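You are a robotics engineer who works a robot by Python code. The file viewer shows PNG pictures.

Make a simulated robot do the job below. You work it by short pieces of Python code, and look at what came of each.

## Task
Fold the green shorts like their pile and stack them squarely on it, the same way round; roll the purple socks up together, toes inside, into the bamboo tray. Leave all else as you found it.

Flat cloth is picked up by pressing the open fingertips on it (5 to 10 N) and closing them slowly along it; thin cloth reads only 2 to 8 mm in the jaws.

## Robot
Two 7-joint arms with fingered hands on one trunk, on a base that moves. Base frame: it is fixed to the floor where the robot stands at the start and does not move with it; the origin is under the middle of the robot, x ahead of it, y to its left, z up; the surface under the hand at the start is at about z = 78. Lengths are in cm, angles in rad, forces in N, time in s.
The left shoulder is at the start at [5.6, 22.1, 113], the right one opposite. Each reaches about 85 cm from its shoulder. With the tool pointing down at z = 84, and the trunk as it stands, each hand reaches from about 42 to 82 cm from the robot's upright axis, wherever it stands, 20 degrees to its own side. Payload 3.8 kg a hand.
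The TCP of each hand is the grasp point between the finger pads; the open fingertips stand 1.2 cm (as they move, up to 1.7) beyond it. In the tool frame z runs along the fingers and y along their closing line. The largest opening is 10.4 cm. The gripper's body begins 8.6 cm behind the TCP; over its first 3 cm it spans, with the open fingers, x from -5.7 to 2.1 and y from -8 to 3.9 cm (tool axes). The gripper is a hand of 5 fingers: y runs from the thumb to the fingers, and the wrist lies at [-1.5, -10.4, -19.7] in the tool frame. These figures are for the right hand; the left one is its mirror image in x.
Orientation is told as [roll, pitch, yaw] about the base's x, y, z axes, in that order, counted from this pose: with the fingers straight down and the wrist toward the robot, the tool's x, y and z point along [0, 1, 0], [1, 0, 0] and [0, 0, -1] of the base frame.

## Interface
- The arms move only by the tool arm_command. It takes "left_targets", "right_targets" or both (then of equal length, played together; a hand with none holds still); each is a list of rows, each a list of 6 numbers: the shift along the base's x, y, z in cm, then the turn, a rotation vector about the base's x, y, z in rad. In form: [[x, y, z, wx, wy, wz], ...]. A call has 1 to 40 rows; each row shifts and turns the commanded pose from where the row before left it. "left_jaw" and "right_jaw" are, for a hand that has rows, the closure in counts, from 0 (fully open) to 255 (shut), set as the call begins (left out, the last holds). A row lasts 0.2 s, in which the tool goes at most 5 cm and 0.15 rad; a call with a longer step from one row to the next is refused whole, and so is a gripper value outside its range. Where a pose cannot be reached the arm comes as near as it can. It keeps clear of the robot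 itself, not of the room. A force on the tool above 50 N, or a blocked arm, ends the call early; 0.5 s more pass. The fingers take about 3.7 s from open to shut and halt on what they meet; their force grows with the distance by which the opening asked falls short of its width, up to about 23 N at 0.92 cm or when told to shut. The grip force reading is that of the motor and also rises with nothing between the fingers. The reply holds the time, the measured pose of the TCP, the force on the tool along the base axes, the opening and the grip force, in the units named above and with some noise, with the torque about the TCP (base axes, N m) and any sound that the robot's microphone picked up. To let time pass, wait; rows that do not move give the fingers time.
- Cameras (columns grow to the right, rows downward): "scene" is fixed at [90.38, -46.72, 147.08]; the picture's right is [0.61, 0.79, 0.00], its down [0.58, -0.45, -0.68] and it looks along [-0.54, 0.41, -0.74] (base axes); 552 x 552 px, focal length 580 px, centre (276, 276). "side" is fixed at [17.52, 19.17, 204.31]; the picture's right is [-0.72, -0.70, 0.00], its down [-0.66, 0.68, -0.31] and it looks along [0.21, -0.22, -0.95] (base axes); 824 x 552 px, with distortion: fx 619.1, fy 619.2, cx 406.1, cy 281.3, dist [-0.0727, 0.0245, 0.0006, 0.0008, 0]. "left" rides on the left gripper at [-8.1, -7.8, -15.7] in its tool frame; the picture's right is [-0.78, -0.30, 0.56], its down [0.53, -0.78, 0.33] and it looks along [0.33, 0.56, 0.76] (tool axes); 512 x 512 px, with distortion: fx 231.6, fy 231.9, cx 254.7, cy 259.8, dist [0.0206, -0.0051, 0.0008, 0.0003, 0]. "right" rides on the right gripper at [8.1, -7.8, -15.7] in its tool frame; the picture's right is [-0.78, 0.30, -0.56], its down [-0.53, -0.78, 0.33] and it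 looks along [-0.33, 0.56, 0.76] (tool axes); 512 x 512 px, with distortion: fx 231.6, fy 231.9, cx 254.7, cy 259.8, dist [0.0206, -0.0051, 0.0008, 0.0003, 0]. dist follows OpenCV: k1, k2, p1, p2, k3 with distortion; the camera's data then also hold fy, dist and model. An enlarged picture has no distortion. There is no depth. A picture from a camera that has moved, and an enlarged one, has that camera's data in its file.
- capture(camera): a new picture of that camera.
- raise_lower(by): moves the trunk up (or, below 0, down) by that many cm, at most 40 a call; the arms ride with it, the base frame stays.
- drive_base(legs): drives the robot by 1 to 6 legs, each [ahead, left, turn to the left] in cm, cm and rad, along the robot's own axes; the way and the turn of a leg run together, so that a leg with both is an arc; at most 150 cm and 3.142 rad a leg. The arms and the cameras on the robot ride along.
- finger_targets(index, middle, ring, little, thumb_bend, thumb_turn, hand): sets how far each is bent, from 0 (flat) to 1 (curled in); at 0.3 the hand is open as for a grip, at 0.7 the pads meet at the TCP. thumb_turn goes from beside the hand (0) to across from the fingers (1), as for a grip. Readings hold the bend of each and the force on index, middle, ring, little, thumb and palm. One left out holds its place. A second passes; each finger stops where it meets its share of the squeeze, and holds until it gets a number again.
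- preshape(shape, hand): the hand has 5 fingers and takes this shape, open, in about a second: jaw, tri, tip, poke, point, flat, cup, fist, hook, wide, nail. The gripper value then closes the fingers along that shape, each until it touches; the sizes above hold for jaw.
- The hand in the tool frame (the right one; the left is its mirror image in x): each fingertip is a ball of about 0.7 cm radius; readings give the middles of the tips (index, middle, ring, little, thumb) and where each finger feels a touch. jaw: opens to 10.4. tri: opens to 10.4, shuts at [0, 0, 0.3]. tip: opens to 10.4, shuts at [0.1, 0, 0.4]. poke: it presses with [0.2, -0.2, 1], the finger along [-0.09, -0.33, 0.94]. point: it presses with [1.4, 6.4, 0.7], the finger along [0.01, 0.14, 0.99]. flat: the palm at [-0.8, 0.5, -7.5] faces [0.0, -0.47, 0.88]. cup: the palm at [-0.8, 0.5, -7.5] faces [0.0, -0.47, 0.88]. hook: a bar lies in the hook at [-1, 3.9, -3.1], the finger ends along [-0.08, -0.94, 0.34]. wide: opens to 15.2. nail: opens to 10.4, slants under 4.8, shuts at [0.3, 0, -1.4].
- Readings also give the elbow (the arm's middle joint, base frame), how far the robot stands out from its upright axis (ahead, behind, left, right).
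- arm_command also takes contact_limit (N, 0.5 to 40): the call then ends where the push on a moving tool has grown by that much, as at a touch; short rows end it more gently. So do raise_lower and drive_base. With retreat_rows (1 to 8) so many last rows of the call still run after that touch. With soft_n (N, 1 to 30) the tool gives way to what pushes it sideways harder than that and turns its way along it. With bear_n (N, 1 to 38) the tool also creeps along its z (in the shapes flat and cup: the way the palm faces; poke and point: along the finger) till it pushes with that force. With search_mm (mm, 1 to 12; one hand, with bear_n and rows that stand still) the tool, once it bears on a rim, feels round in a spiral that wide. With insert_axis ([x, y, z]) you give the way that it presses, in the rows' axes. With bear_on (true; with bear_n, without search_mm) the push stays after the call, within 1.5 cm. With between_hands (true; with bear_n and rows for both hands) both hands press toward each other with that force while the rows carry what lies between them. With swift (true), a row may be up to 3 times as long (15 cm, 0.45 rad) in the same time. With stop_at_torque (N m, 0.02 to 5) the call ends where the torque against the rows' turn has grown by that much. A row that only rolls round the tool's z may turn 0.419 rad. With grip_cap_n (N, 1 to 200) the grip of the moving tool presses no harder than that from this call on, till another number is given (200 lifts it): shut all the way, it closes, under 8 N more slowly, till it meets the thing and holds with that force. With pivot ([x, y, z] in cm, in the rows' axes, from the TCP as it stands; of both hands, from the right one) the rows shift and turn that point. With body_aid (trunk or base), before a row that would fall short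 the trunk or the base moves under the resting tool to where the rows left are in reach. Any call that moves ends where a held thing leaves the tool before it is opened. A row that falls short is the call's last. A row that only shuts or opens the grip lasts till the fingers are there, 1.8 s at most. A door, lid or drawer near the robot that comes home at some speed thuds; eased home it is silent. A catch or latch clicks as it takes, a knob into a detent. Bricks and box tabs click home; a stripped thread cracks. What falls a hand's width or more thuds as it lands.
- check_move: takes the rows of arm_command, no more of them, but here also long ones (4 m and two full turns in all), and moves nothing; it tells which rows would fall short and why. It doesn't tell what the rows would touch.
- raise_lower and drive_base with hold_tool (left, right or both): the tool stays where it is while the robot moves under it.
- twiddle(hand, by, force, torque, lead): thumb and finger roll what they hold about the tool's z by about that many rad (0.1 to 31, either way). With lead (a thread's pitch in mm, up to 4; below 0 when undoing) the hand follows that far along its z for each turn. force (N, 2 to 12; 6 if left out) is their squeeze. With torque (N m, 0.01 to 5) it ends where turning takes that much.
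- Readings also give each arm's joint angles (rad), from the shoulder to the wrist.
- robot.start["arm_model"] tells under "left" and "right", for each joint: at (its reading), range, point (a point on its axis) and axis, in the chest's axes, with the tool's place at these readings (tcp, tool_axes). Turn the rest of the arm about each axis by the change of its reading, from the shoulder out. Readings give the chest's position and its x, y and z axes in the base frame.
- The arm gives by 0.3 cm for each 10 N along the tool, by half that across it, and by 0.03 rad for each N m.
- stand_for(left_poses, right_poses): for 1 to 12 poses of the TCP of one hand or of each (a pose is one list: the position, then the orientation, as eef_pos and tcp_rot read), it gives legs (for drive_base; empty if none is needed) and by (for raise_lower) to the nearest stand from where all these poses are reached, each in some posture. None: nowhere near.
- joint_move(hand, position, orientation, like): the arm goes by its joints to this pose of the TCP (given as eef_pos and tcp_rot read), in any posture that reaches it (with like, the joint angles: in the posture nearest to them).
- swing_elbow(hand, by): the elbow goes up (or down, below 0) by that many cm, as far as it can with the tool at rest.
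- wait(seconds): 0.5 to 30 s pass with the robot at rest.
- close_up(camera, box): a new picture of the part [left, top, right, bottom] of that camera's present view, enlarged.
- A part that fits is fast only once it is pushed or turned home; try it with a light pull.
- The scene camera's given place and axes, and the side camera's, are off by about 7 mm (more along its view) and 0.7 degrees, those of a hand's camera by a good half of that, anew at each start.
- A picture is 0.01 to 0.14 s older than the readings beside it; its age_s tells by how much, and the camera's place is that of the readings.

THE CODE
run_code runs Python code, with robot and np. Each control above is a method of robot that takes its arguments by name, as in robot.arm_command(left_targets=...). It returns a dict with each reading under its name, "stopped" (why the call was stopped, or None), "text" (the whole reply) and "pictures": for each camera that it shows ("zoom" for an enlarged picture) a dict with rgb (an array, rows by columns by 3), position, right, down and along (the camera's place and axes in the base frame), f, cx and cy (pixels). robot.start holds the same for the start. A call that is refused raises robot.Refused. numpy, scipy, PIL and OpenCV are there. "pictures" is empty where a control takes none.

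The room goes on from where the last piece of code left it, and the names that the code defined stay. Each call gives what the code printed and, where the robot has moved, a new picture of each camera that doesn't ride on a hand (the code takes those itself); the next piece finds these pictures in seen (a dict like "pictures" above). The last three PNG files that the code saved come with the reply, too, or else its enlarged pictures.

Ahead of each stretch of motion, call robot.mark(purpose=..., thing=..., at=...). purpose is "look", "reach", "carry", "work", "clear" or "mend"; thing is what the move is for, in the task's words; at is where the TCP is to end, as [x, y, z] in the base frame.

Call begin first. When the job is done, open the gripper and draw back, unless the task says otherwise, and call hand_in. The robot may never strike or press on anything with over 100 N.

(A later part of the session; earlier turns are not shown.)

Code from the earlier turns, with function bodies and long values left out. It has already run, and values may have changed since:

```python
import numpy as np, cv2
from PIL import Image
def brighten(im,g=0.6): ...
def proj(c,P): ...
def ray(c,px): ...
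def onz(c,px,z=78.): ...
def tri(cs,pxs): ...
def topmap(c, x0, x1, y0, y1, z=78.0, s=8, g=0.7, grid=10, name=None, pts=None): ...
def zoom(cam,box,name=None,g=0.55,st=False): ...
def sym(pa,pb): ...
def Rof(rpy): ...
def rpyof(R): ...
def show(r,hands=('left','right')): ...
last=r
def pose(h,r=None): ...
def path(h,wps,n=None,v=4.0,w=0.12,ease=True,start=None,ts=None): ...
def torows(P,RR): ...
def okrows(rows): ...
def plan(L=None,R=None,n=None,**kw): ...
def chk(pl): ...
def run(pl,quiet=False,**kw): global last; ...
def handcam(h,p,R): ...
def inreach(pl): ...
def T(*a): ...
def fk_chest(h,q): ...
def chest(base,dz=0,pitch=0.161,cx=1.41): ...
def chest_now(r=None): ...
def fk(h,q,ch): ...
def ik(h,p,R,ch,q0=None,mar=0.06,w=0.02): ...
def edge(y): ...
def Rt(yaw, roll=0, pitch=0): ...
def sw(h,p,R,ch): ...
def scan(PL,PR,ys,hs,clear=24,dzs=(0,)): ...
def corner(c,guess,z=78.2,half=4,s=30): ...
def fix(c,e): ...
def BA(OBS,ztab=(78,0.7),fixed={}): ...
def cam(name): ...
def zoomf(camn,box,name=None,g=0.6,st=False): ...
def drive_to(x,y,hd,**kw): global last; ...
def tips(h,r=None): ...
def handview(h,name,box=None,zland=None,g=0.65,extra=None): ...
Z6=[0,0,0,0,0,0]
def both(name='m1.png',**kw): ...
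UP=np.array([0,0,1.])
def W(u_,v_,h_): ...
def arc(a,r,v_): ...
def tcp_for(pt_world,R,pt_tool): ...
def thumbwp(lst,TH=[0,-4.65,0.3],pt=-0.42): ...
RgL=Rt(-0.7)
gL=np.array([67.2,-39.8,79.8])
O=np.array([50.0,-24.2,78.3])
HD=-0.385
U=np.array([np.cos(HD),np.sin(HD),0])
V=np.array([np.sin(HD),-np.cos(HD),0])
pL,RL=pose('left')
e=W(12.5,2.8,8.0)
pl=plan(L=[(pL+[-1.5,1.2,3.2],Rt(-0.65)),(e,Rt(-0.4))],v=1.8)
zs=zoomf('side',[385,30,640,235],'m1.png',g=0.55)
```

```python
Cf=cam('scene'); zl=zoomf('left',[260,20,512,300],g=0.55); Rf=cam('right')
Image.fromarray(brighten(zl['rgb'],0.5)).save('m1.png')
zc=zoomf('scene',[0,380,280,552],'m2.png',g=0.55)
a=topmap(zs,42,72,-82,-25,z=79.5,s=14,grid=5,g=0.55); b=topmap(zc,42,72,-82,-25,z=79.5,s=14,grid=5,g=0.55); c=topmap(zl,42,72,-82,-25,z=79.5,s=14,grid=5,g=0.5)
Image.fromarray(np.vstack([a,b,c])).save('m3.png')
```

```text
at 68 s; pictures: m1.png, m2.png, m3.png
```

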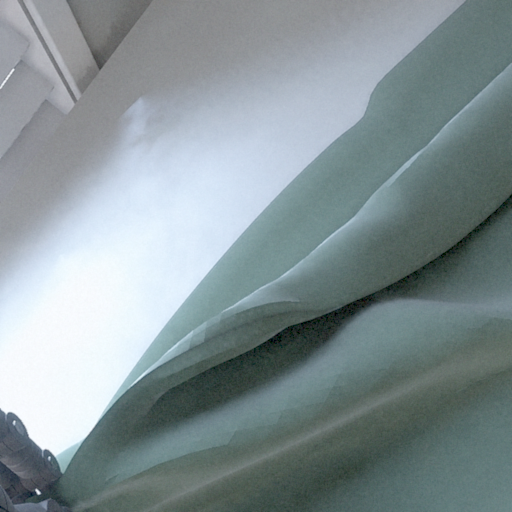

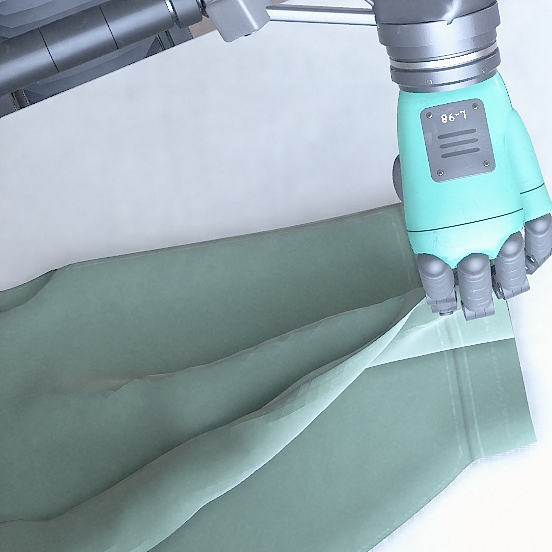

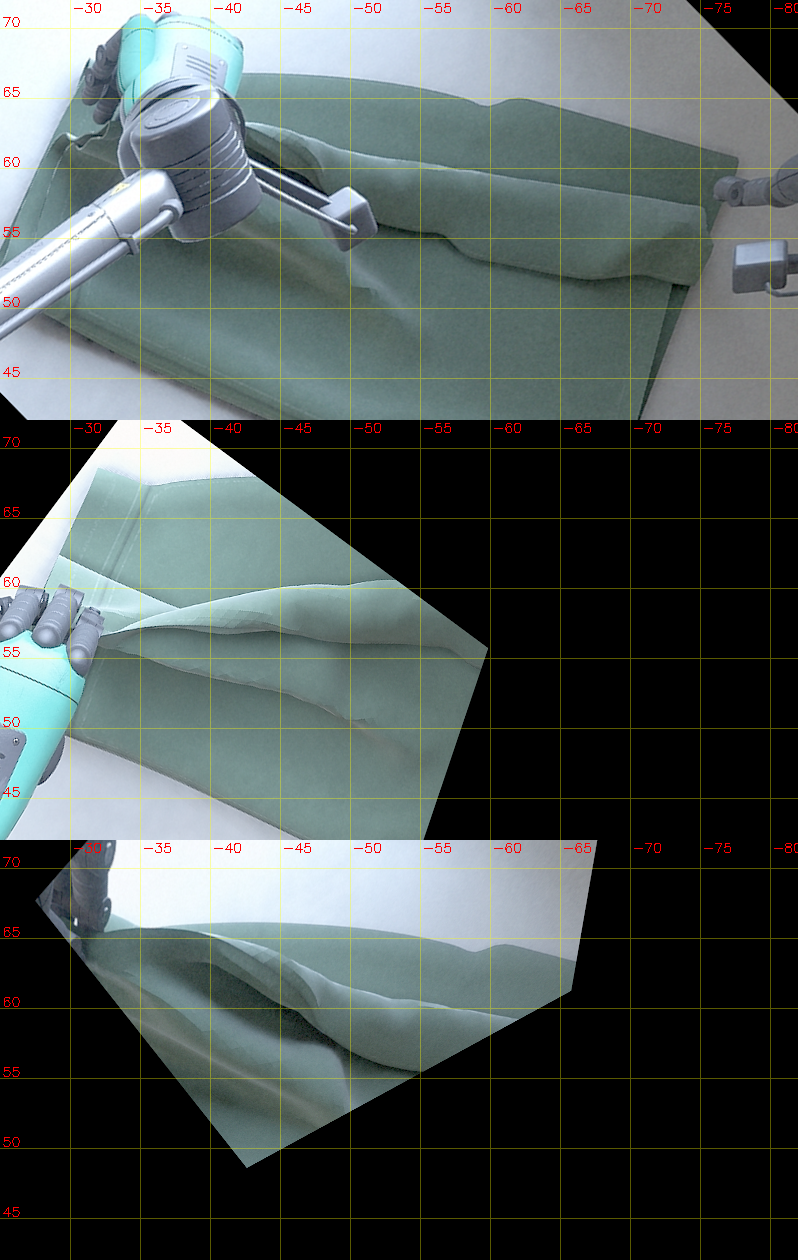

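```python
eL=W(15.5,2.6,4.0); eR=np.array([60.5,-49.5,86.0])
robot.mark(purpose='mend',thing='green shorts',at=list(eR))
pl=plan(L=[(eL,Rt(-0.4,-0.5,0.1))],R=[([61,-62,87.5],Rt(-0.25,0,-0.3)),(eR,Rt(-0.42,0,-0.22))],v=2.6)
if inreach(pl): run(pl,right_jaw=120)
zr,a=handview('right',None,box=[60,170,400,510],zland=79)
zl=zoomf('left',[200,100,512,412],g=0.55)
Image.fromarray(np.hstack([brighten(zl['rgb'],0.55),a])).save('m1.png')
zs=zoomf('side',[385,30,640,235],'m2.png',g=0.55)
zc=zoomf('scene',[0,380,280,552],'m3.png',g=0.55)
```

```text
t 71.3 stopped None base [0.51, -40.32, -0.09]
left pos [63.37, -32.36, 82.3] rot [-0.497, 0.101, -0.405] F [-0.2, -1.9, -0.3] w 0.0 gf 23.3 ff [0.0, 0.0, 0.0, 0.0, 0.0, 0.0]
   q [1.159, 0.698, -1.047, 1.292, 1.489, -0.948, 0.239] elbow [30.51, -3.59, 101.19]
right pos [60.48, -49.48, 86.02] rot [-0.003, -0.22, -0.428] F [0.2, 0.1, -0.7] w 5.42 gf 0.1 ff [0.1, 0.1, 0.1, 0.0, 0.0, 0.0]
   q [1.14, 0.318, -1.154, 1.613, 0.15, -1.614, 1.34] elbow [27.69, -71.18, 98.0]
at 71 s; pictures: scene, side, m1.png, m2.png, m3.png
```

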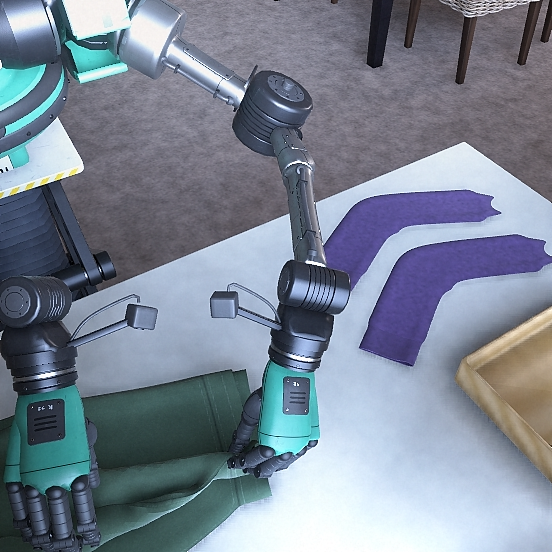

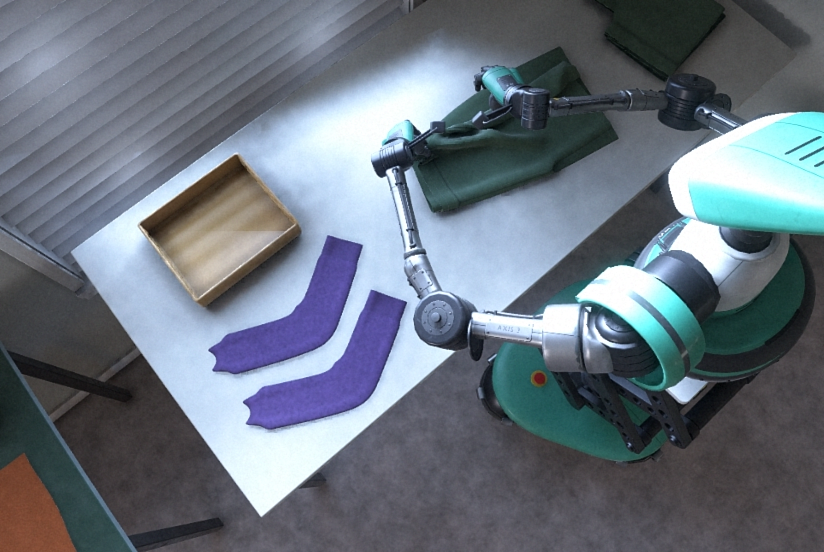

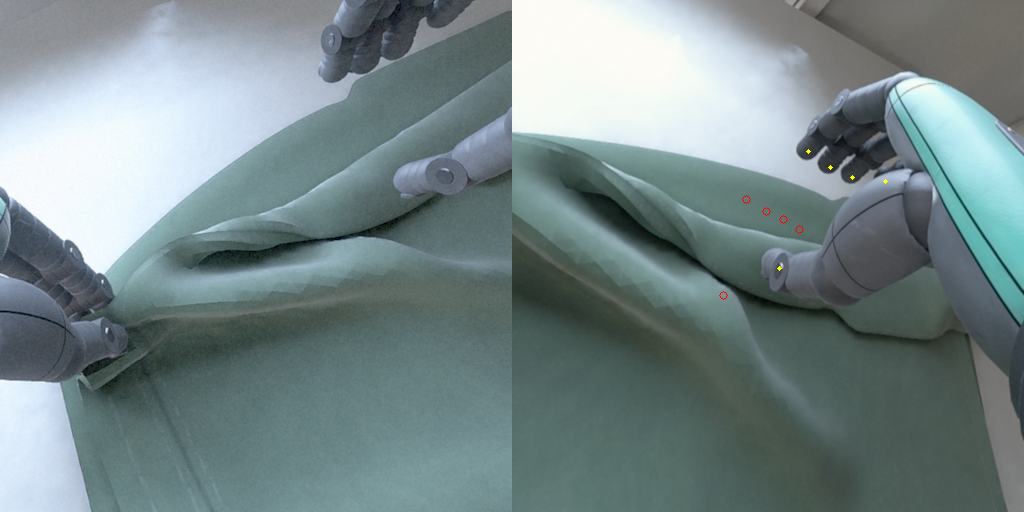

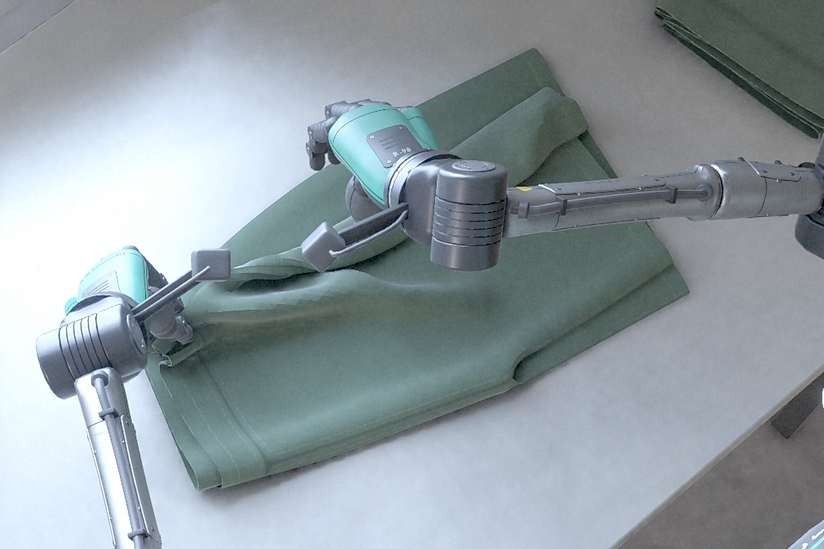

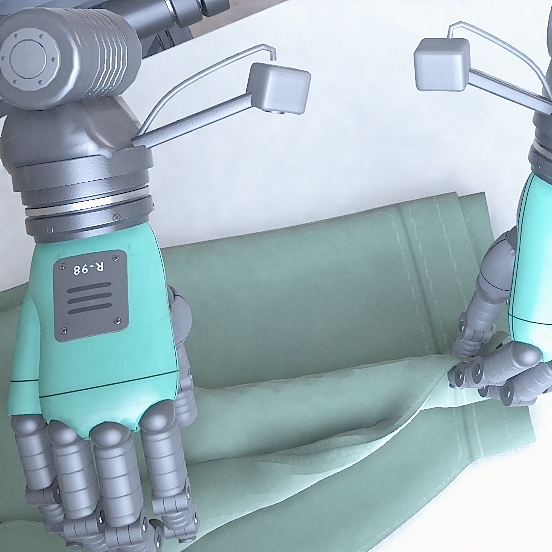

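```python
print('twist',T(zl,(294,223),zr,(181,246)))
print('valley end',T(zl,(192,265),zr,(53,185)))
print('hump top end',T(zl,(368,237),zr,(217,287)))
print('edge top',T(zl,(230,228),zr,(95,170)))
for z in (79.5,81):
    a=topmap(zl,48,70,-62,-30,z=z,s=18,grid=2,g=0.5); b=topmap(zr,48,70,-62,-30,z=z,s=18,grid=2,g=0.55); c=topmap(zc,48,70,-62,-30,z=z,s=18,grid=2,g=0.55)
    Image.fromarray(np.vstack([a,b,c])).save('m%d.png'%(1 if z<80 else 2))
im=np.hstack([np.array(Image.open('m1.png')),np.array(Image.open('m2.png'))]); Image.fromarray(im).save('m1.png')
import os; os.remove('m2.png')
```

```text
twist (array([ 60.4, -46. ,  80. ]), [[2.0, 5.0], [3.0, -6.0]])
valley end (array([ 62.6, -38.9,  81.2]), [[0.0, 1.0], [1.0, -2.0]])
hump top end (array([ 57.3, -47. ,  81.6]), [[-0.0, -2.0], [-1.0, 2.0]])
edge top (array([ 61.9, -40. ,  84.7]), [[0.0, 1.0], [1.0, -1.0]])
at 71 s; pictures: m1.png
```

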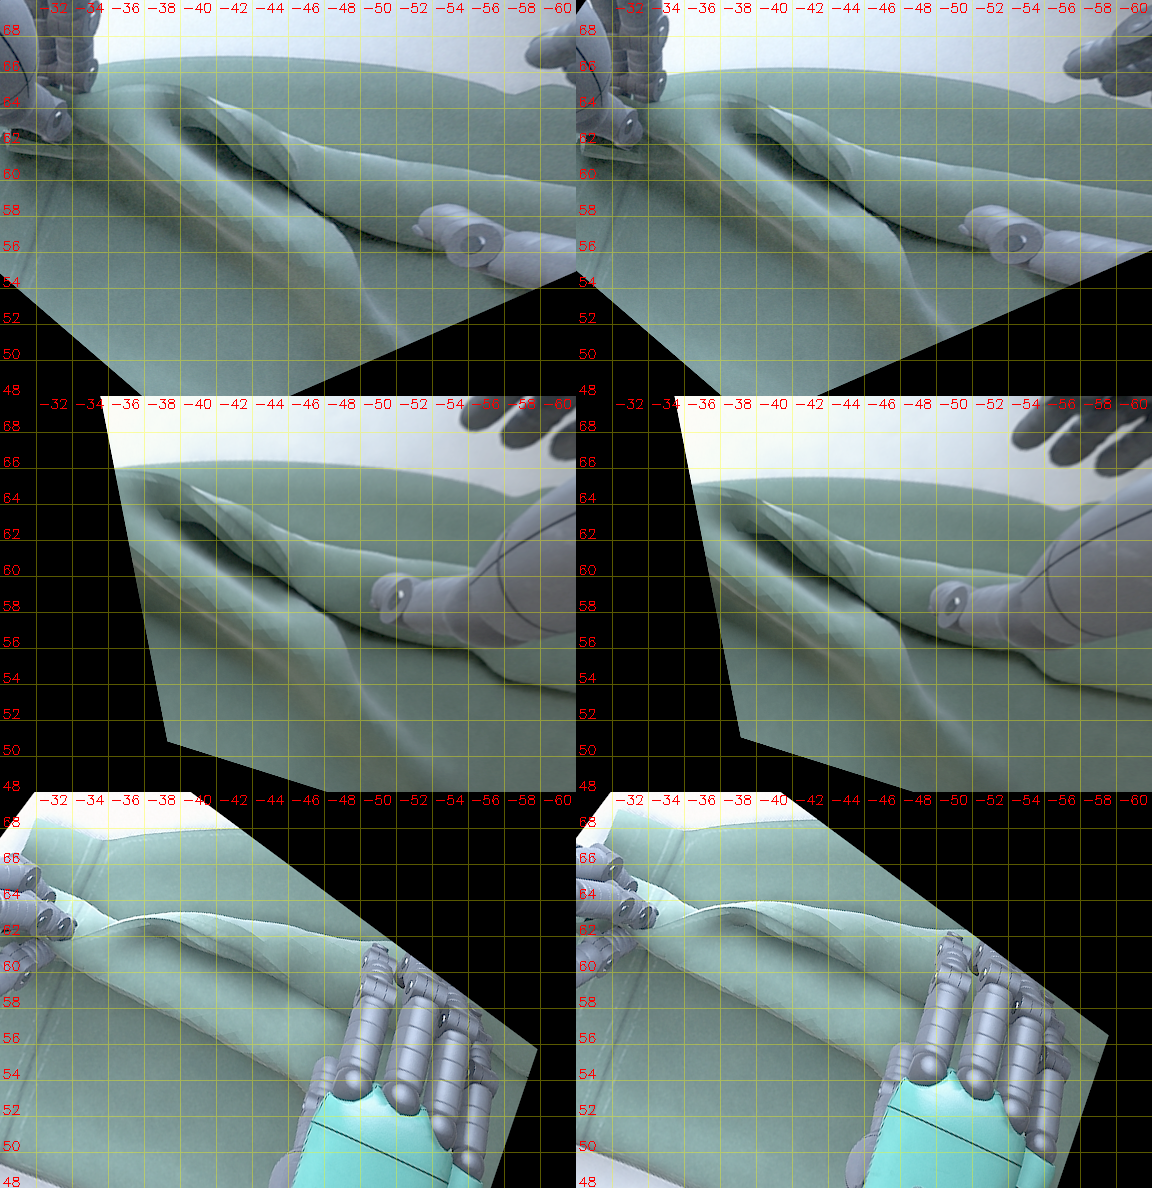

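```python
THr=last['right_fingertips'][4]; print(THr)
def tw(lst,pt=-0.38): return thumbwp(lst,TH=[0,THr[1],0.3],pt=pt)
w=tw([(58.2,-43.3,82.6,-0.5),(58.8,-42.8,79.9,-0.55),(60.0,-43.6,79.35,-0.55),(60.1,-46.5,79.3,-0.55)])
robot.mark(purpose='mend',thing='green shorts',at=list(w[-1][0]))
pl=plan(R=w,v=1.4)
if inreach(pl): run(pl)
def duo(name='m1.png',lb=[200,60,512,372],rb=[60,200,372,512],g=0.55):
    zl=zoomf('left',lb); zr=zoomf('right',rb)
    Image.fromarray(np.hstack([brighten(zl['rgb'],g),brighten(zr['rgb'],g)])).save(name); return zl,zr
zl,zr=duo()
```

```text
[0.03, -3.48, 0.27]
t 73.9 stopped None base [0.51, -40.32, -0.09]
right pos [62.78, -48.17, 80.83] rot [-0.002, -0.381, -0.546] F [0.0, 0.5, -0.5] w 5.42 gf 0.1 ff [0.1, 0.1, 0.0, 0.1, 0.0, 0.0]
   q [1.115, 0.18, -1.295, 1.372, -0.077, -1.566, 1.555] elbow [28.02, -67.12, 96.72]
at 74 s; pictures: scene, side, m1.png
```

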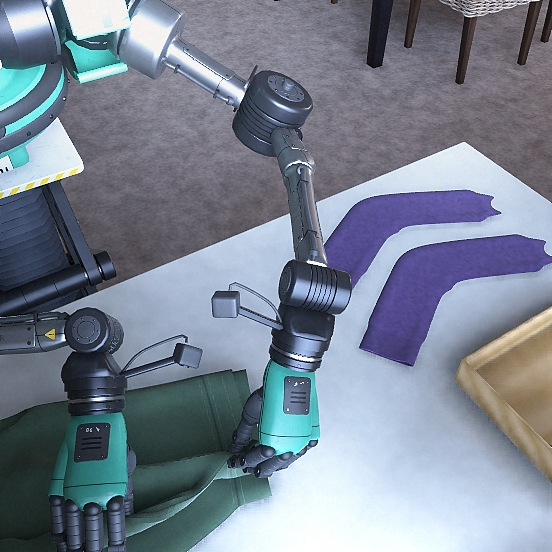

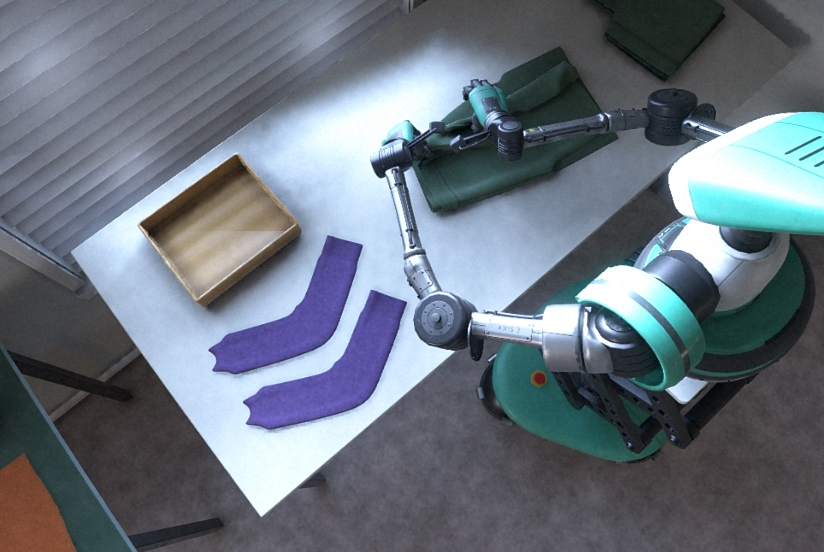

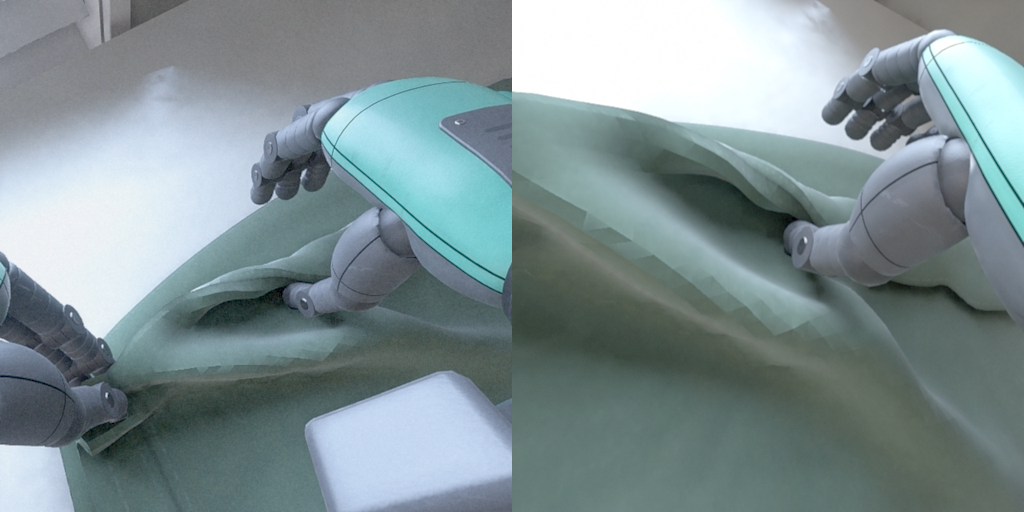

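```python
Rg=Rt(-0.27,0,-0.12); g=tcp_for([61.4,-47.4,79.55],Rg,[0,-1.25,0.3])
robot.mark(purpose='mend',thing='green shorts',at=list(g))
pR,RR_=pose('right')
Rm=Rt(-0.42,0,-0.27); gm=tcp_for([61.2,-47.0,79.35],Rm,[0,-2.5,0.3])
pl=plan(R=[(gm,Rm),(g,Rg)],n=9,ease=False,ts=[0.5,1])
if inreach(pl): run(pl,right_jaw=231)
print(tips('right').round(1))
zl,zr=duo()
```

```text
t 76.3 stopped None base [0.51, -40.32, -0.09]
right pos [62.56, -47.67, 80.03] rot [0.005, -0.125, -0.267] F [0.3, 0.3, -0.7] w 0.84 gf 0.2 ff [0.0, 0.0, 0.0, 0.0, 0.0, 0.1]
   q [1.136, 0.29, -1.206, 1.426, 0.264, -1.351, 1.244] elbow [27.8, -70.39, 97.81]
[[ 63.9 -47.4  79.9]
 [ 63.5 -49.1  79.7]
 [ 63.1 -50.6  80.2]
 [ 62.6 -52.1  81.4]
 [ 61.3 -47.4  79.6]]
at 76 s; pictures: scene, side, m1.png
```

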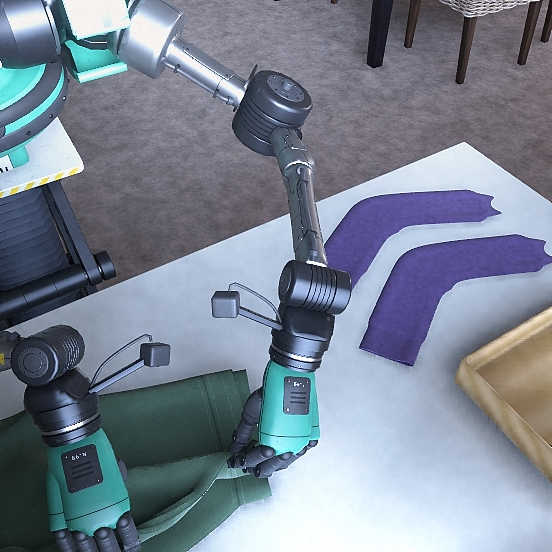

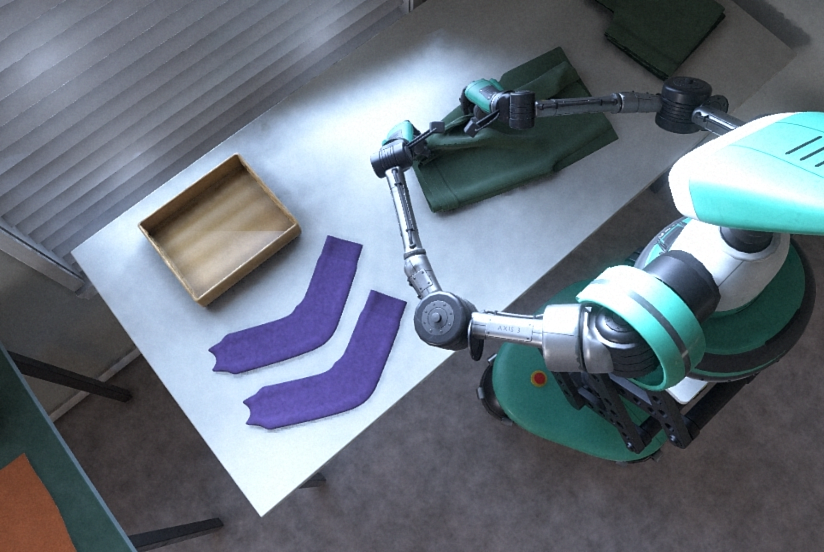

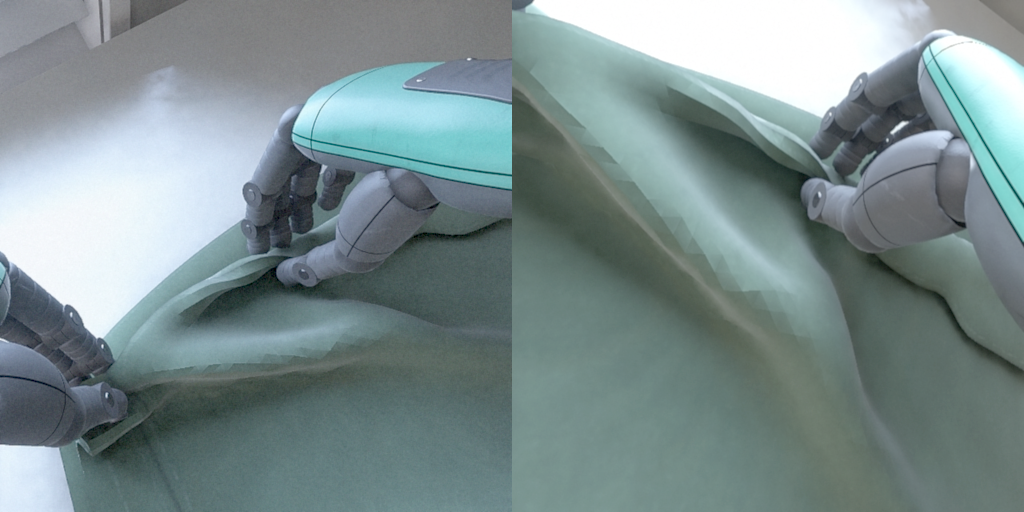

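```python
zl,zr=duo(lb=[335,160,445,270],rb=[215,265,315,365])
```

```text
at 76 s; pictures: m1.png
```

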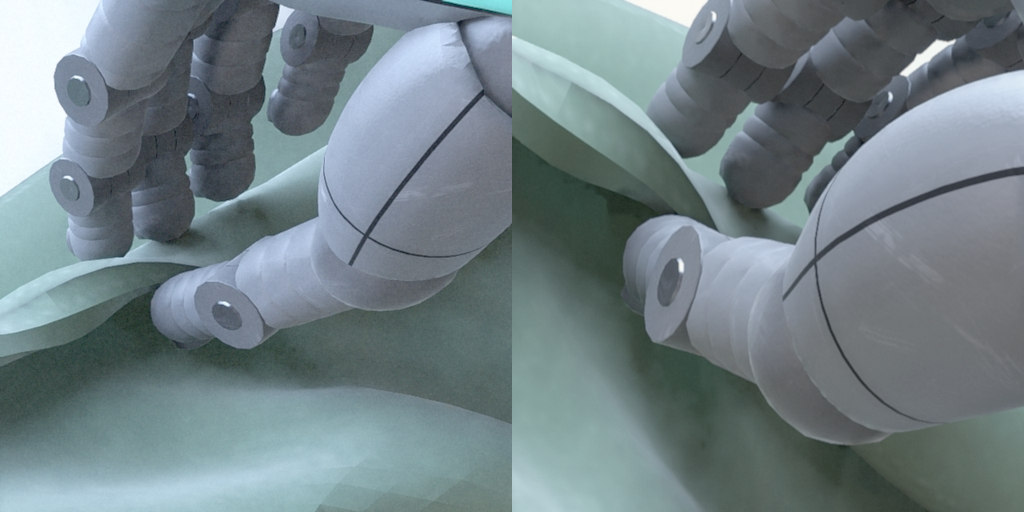

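```python
pR,RR_=pose('right')
robot.mark(purpose='mend',thing='green shorts',at=list(pR+[1,0,6]))
run({'right_targets':[[0,0,-0.2,0,0,0],[0,0,-0.15,0,0,0]]})
run({'right_targets':[Z6]*3},right_jaw=255)
pR,RR_=pose('right'); pL,RL=pose('left')
print('uv',(pR-O)@U,(pR-O)@V)
pl=plan(R=[(pR+0.8*U+2.5*UP,Rt(-0.3,0,0.0)),(pR+1.2*U+0.3*V+6*UP,Rt(-0.35,0,0.1))],v=1.3)
if inreach(pl): run(pl)
zl,zr=duo(rb=[60,200,512,512])
zs=zoomf('side',[385,30,640,235],'m2.png',g=0.55)
```

```text
t 76.9 stopped None base [0.51, -40.32, -0.09]
right pos [62.65, -47.69, 79.72] rot [0.005, -0.125, -0.267] F [0.2, 0.3, -0.2] w 0.84 gf 0.1 ff [0.1, 0.0, 0.1, 0.0, 0.0, 0.1]
   q [1.133, 0.286, -1.208, 1.415, 0.258, -1.342, 1.246] elbow [27.8, -70.29, 97.69]
t 78.5 stopped None base [0.51, -40.32, -0.09]
right pos [62.62, -47.68, 79.75] rot [0.005, -0.125, -0.267] F [0.1, 0.3, 0.8] w 0.0 gf 23.4 ff [0.0, 0.0, 0.1, 0.0, 0.0, 0.0]
   q [1.133, 0.288, -1.208, 1.417, 0.258, -1.342, 1.246] elbow [27.8, -70.29, 97.69]
uv 20.514324751166917 17.021670893412914
t 80.2 stopped None base [0.51, -40.32, -0.09]
right pos [63.57, -48.45, 85.67] rot [-0.002, 0.101, -0.349] F [-0.3, 0.3, -1.0] w 0.0 gf 22.5 ff [0.1, 0.1, 0.1, 0.1, 0.1, 0.0]
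   q [1.267, 0.192, -1.058, 1.244, 0.506, -1.529, 1.086] elbow [30.33, -67.99, 101.31]
at 80 s; pictures: scene, side, m1.png, m2.png
```

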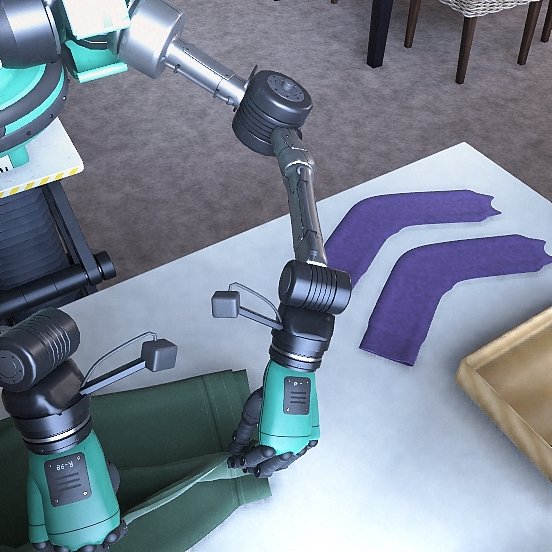

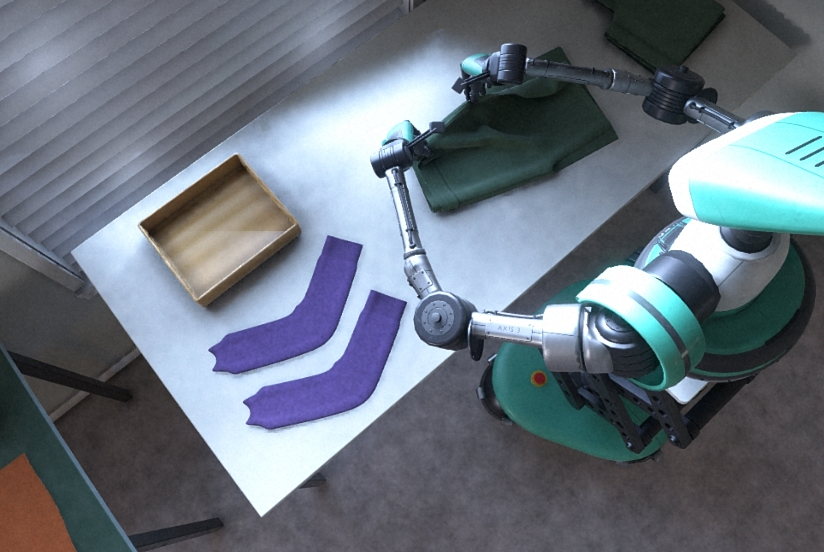

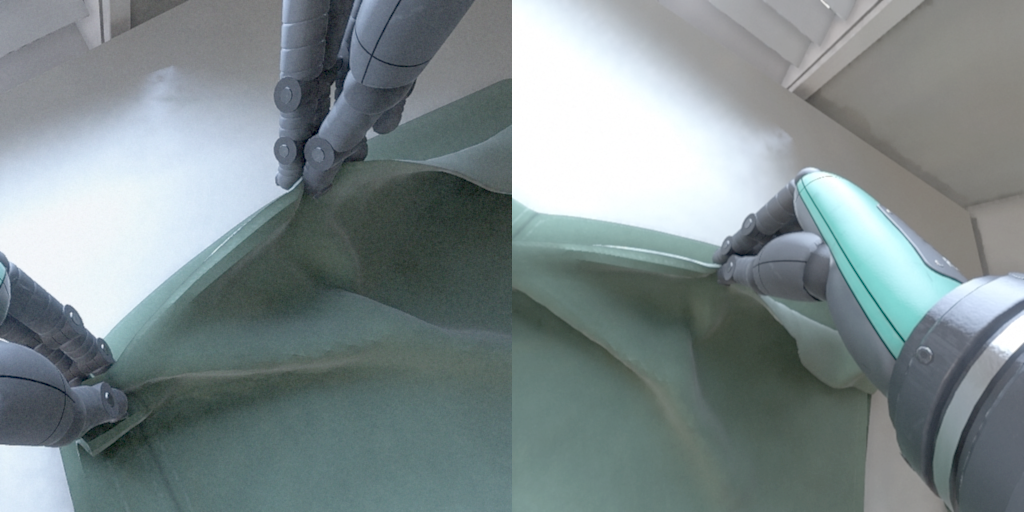

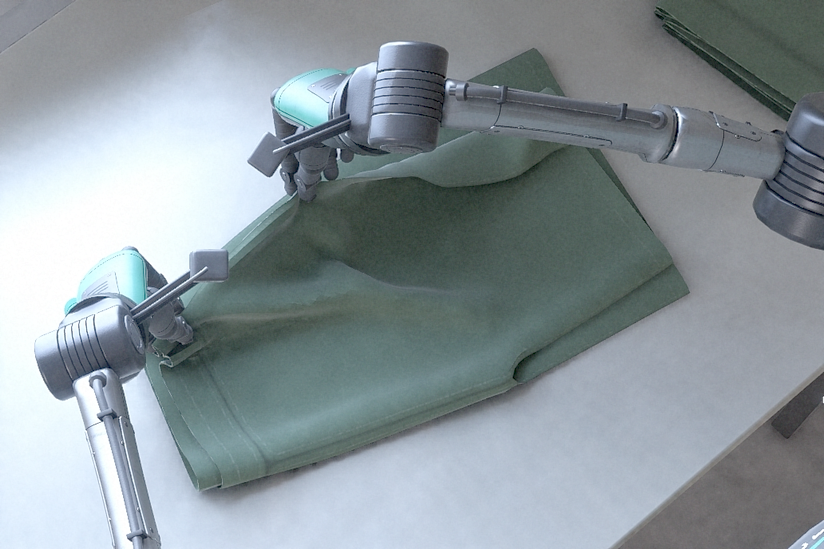

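```python
eR=W(25.6,17.4,2.6); eL=W(17.3,2.5,2.6)
robot.mark(purpose='mend',thing='green shorts',at=list(eR))
pl=plan(R=[(W(24.2,17.4,5.5),Rt(-0.3,0,0.15)),(eR,Rt(-0.2,0,0.2))],L=[(W(16.5,2.5,3.6),Rt(-0.4,-0.4,0.2)),(eL,Rt(-0.39,-0.3,0.3))],v=1.3)
if inreach(pl): run(pl)
zl,zr=duo(lb=[150,0,512,362],rb=[60,200,512,512])
zs=zoomf('side',[385,30,640,235],'m2.png',g=0.55)
```

```text
t 82.3 stopped None base [0.51, -40.32, -0.09]
left pos [65.13, -33.05, 80.93] rot [-0.296, 0.295, -0.382] F [0.1, -2.5, 0.3] w 0.0 gf 22.9 ff [0.0, 0.1, 0.0, 0.0, 0.0, 0.0]
   q [1.326, 0.49, -1.169, 1.028, 1.347, -1.152, 0.274] elbow [34.3, -9.5, 103.41]
right pos [67.18, -49.87, 80.99] rot [0.004, 0.202, -0.203] F [-0.2, 0.9, -0.6] w 0.0 gf 23.5 ff [0.0, 0.0, 0.1, 0.0, 0.1, 0.0]
   q [1.304, 0.079, -1.023, 0.843, 0.618, -1.302, 0.768] elbow [31.2, -64.8, 102.31]
at 82 s; pictures: scene, side, m1.png, m2.png
```

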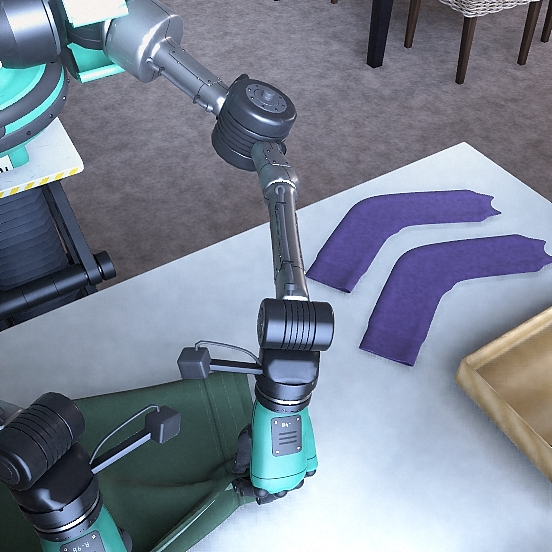

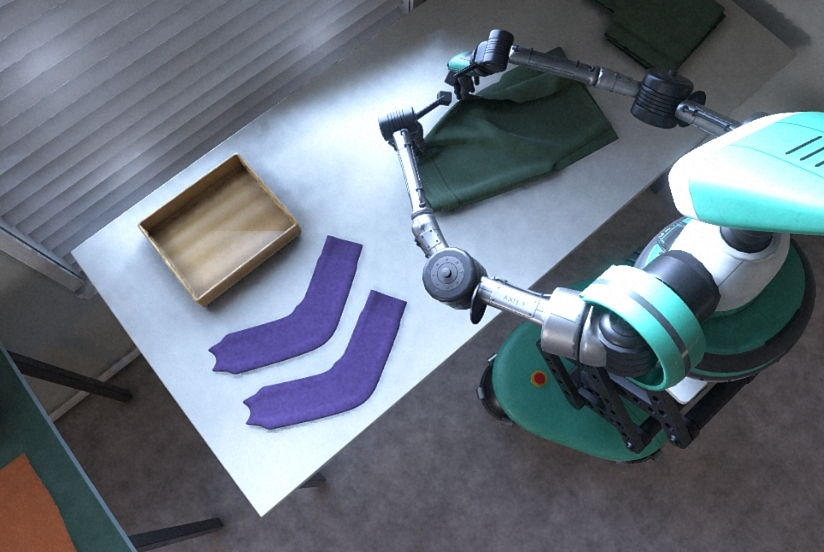

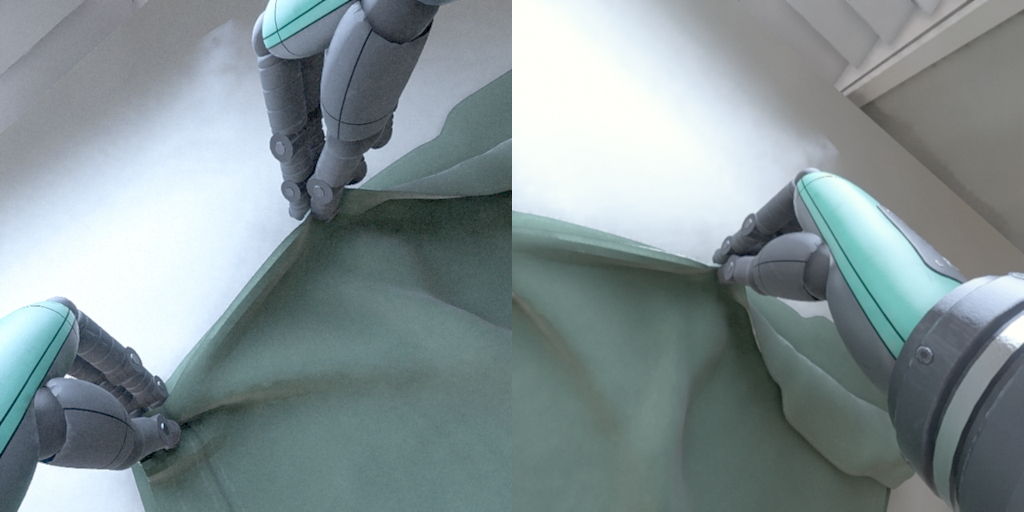

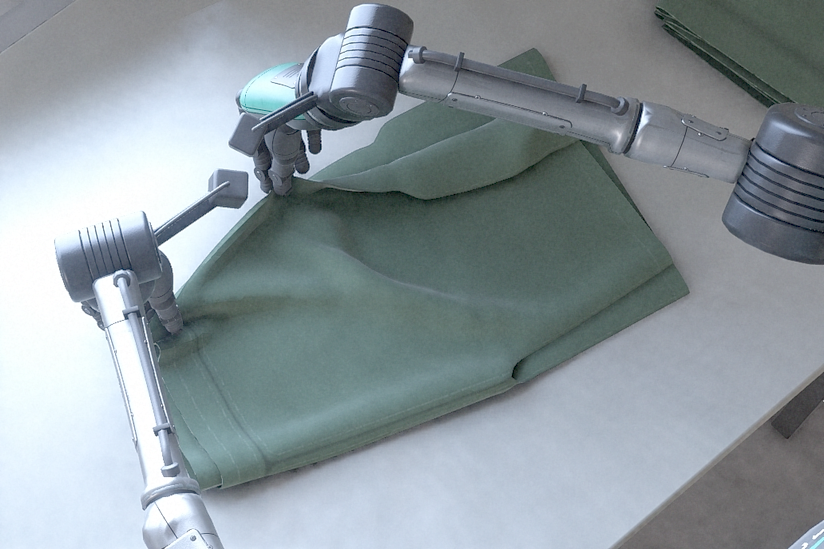

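```python
Lf=cam('left'); zl2=zoomf('left',[350,0,512,162])
def cmp(views,x0,x1,y0,y1,zs_,s=14,name='m1.png',g=0.55,grid=2):
    im=np.vstack([np.hstack([topmap(v,x0,x1,y0,y1,z=z,s=s,grid=grid,g=g) for z in zs_]) for v in views]); Image.fromarray(im).save(name)
cmp([Lf,zr,zs],48,70,-80,-46,[79,80.5],s=17)
```

```text
at 82 s; pictures: m1.png
```

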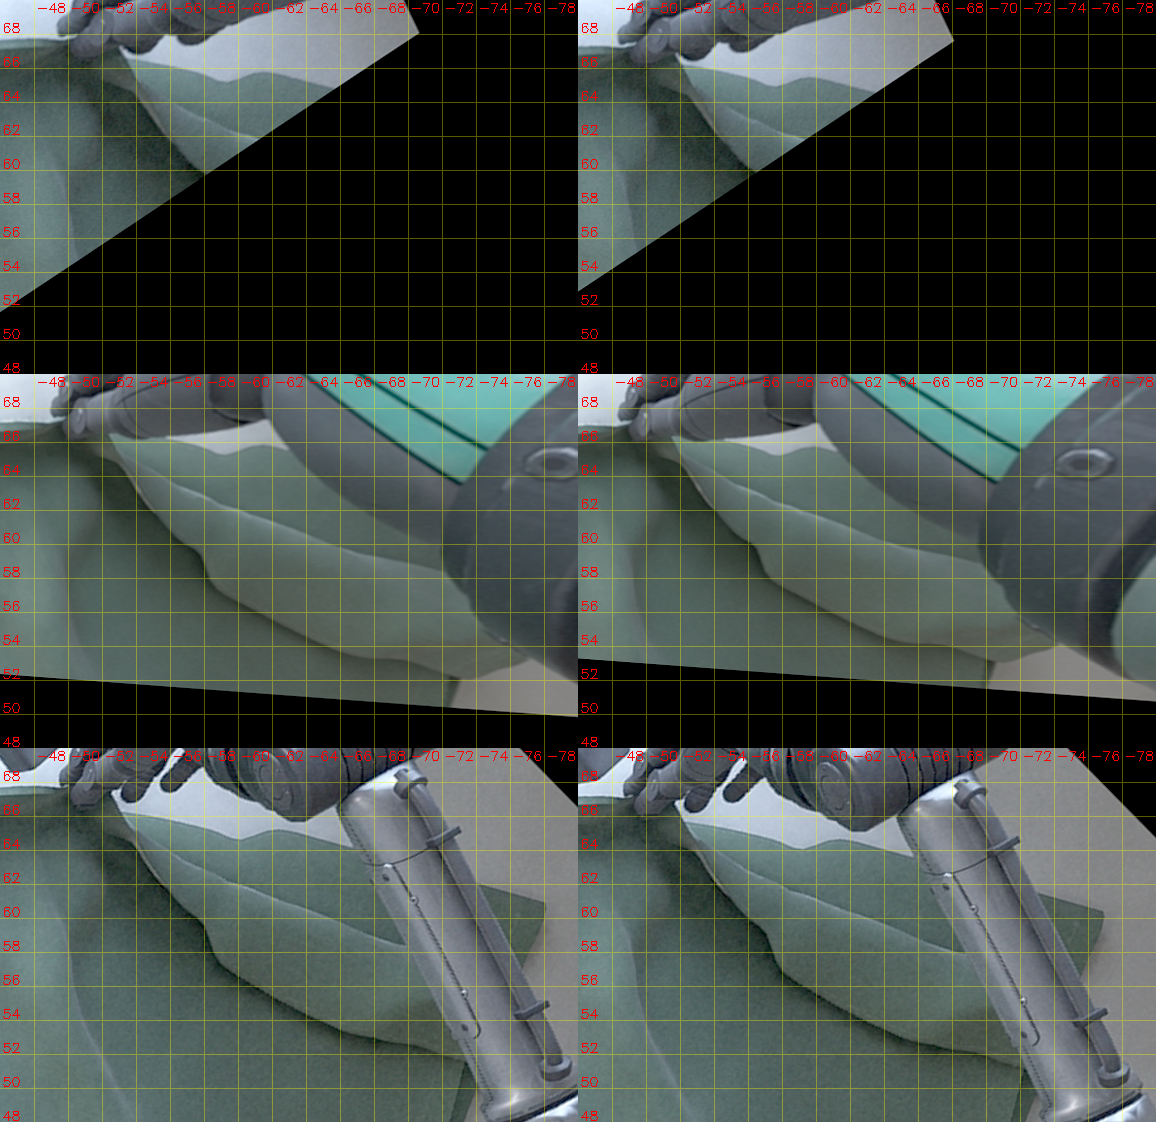

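```python
pR,RR_=pose('right')
THr=[0,-3.48,0.3]
w=[(pR+0.6*U-0.3*UP,RR_)]
pl=plan(R=w,n=5,ease=False)
robot.mark(purpose='mend',thing='green shorts',at=[61,-56,81])
run(pl,right_jaw=120)
pR,RR_=pose('right')
w=[(pR+[0.3,0,2.2],Rt(-0.3,0,0.1))]+tw([(59.2,-52.3,81.8,-0.8),(58.6,-53.0,79.9,-0.92)],pt=-0.4)
pl=plan(R=w,v=2.2)
if inreach(pl): run(pl)
zl,zr=duo(lb=[150,0,512,362],rb=[60,200,372,512])
zs=zoomf('side',[385,30,640,235],'m2.png',g=0.55)
```

```text
t 83.6 stopped None base [0.51, -40.32, -0.09]
right pos [67.73, -50.14, 80.66] rot [0.004, 0.202, -0.204] F [0.0, 0.8, -0.7] w 5.49 gf 0.0 ff [0.1, 0.0, 0.1, 0.1, 0.0, 0.0]
   q [1.314, 0.059, -1.019, 0.789, 0.62, -1.276, 0.749] elbow [31.39, -64.19, 102.6]
t 86.4 stopped None base [0.51, -40.32, -0.09]
right pos [60.4, -55.54, 81.48] rot [-0.002, -0.4, -0.923] F [0.3, 0.0, -0.4] w 5.5 gf 0.0 ff [0.0, 0.0, 0.0, 0.0, 0.0, 0.1]
   q [1.141, 0.218, -1.293, 1.361, -0.038, -1.848, 1.738] elbow [28.19, -68.32, 97.4]
at 86 s; pictures: scene, side, m1.png, m2.png
```

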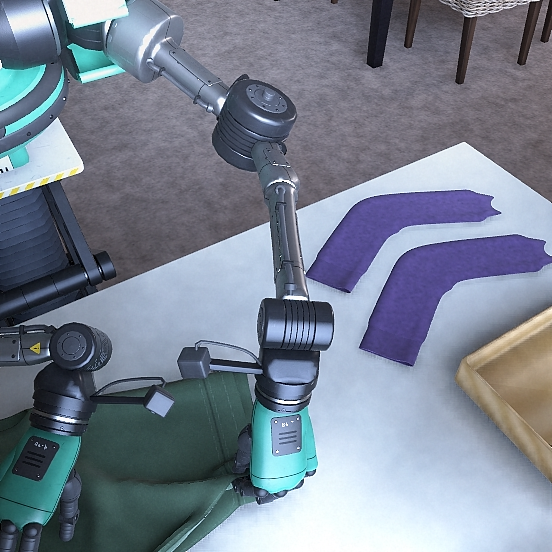

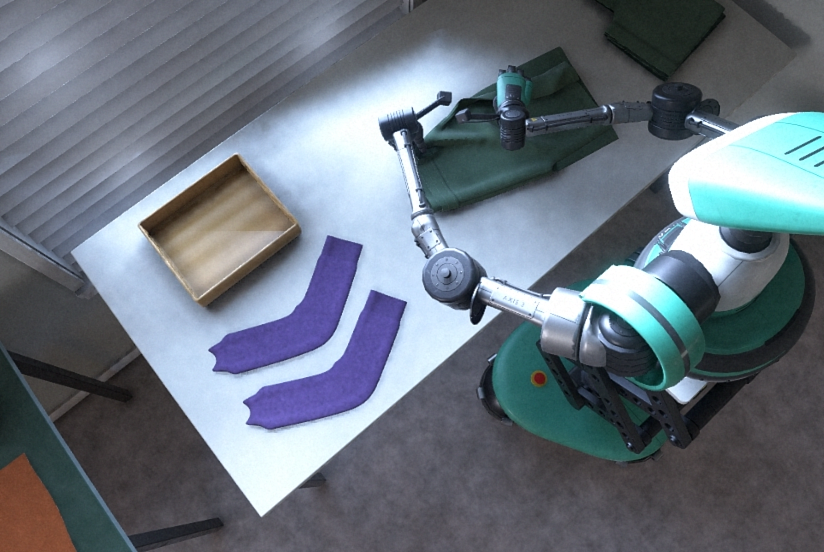

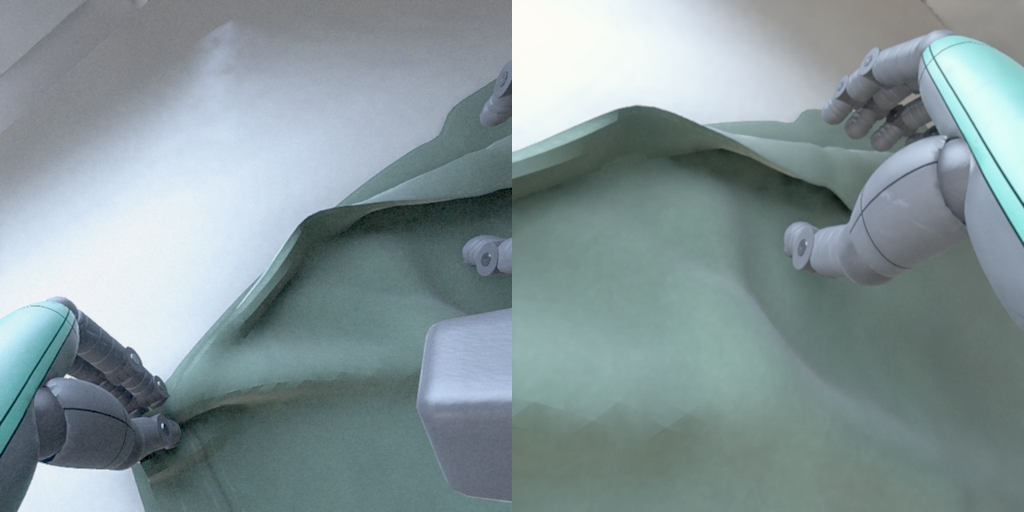

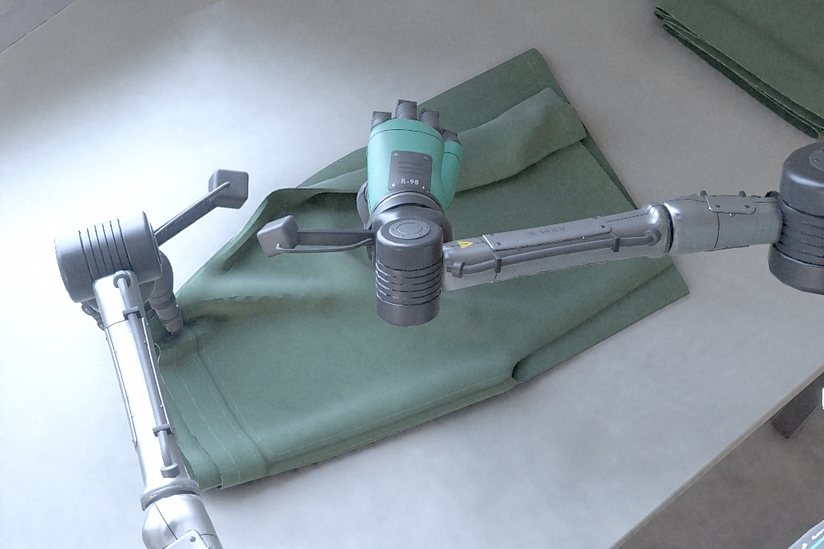

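```python
w=tw([(59.4,-54.4,79.25,-0.92),(60.7,-57.0,79.15,-0.92),(60.6,-59.8,79.3,-0.92)],pt=-0.4)
robot.mark(purpose='mend',thing='green shorts',at=list(w[-1][0]))
pl=plan(R=w,v=1.1)
if inreach(pl): run(pl)
zl,zr=duo(lb=[300,0,512,212],rb=[130,230,372,472])
```

```text
t 88.6 stopped None base [0.51, -40.32, -0.09]
right pos [62.5, -62.2, 80.94] rot [-0.002, -0.398, -0.915] F [0.2, 0.4, -0.6] w 5.5 gf 0.0 ff [0.1, 0.0, 0.1, 0.1, 0.1, 0.0]
   q [1.141, 0.358, -1.265, 1.374, -0.01, -1.717, 1.7] elbow [27.3, -72.31, 97.9]
at 89 s; pictures: scene, side, m1.png
```

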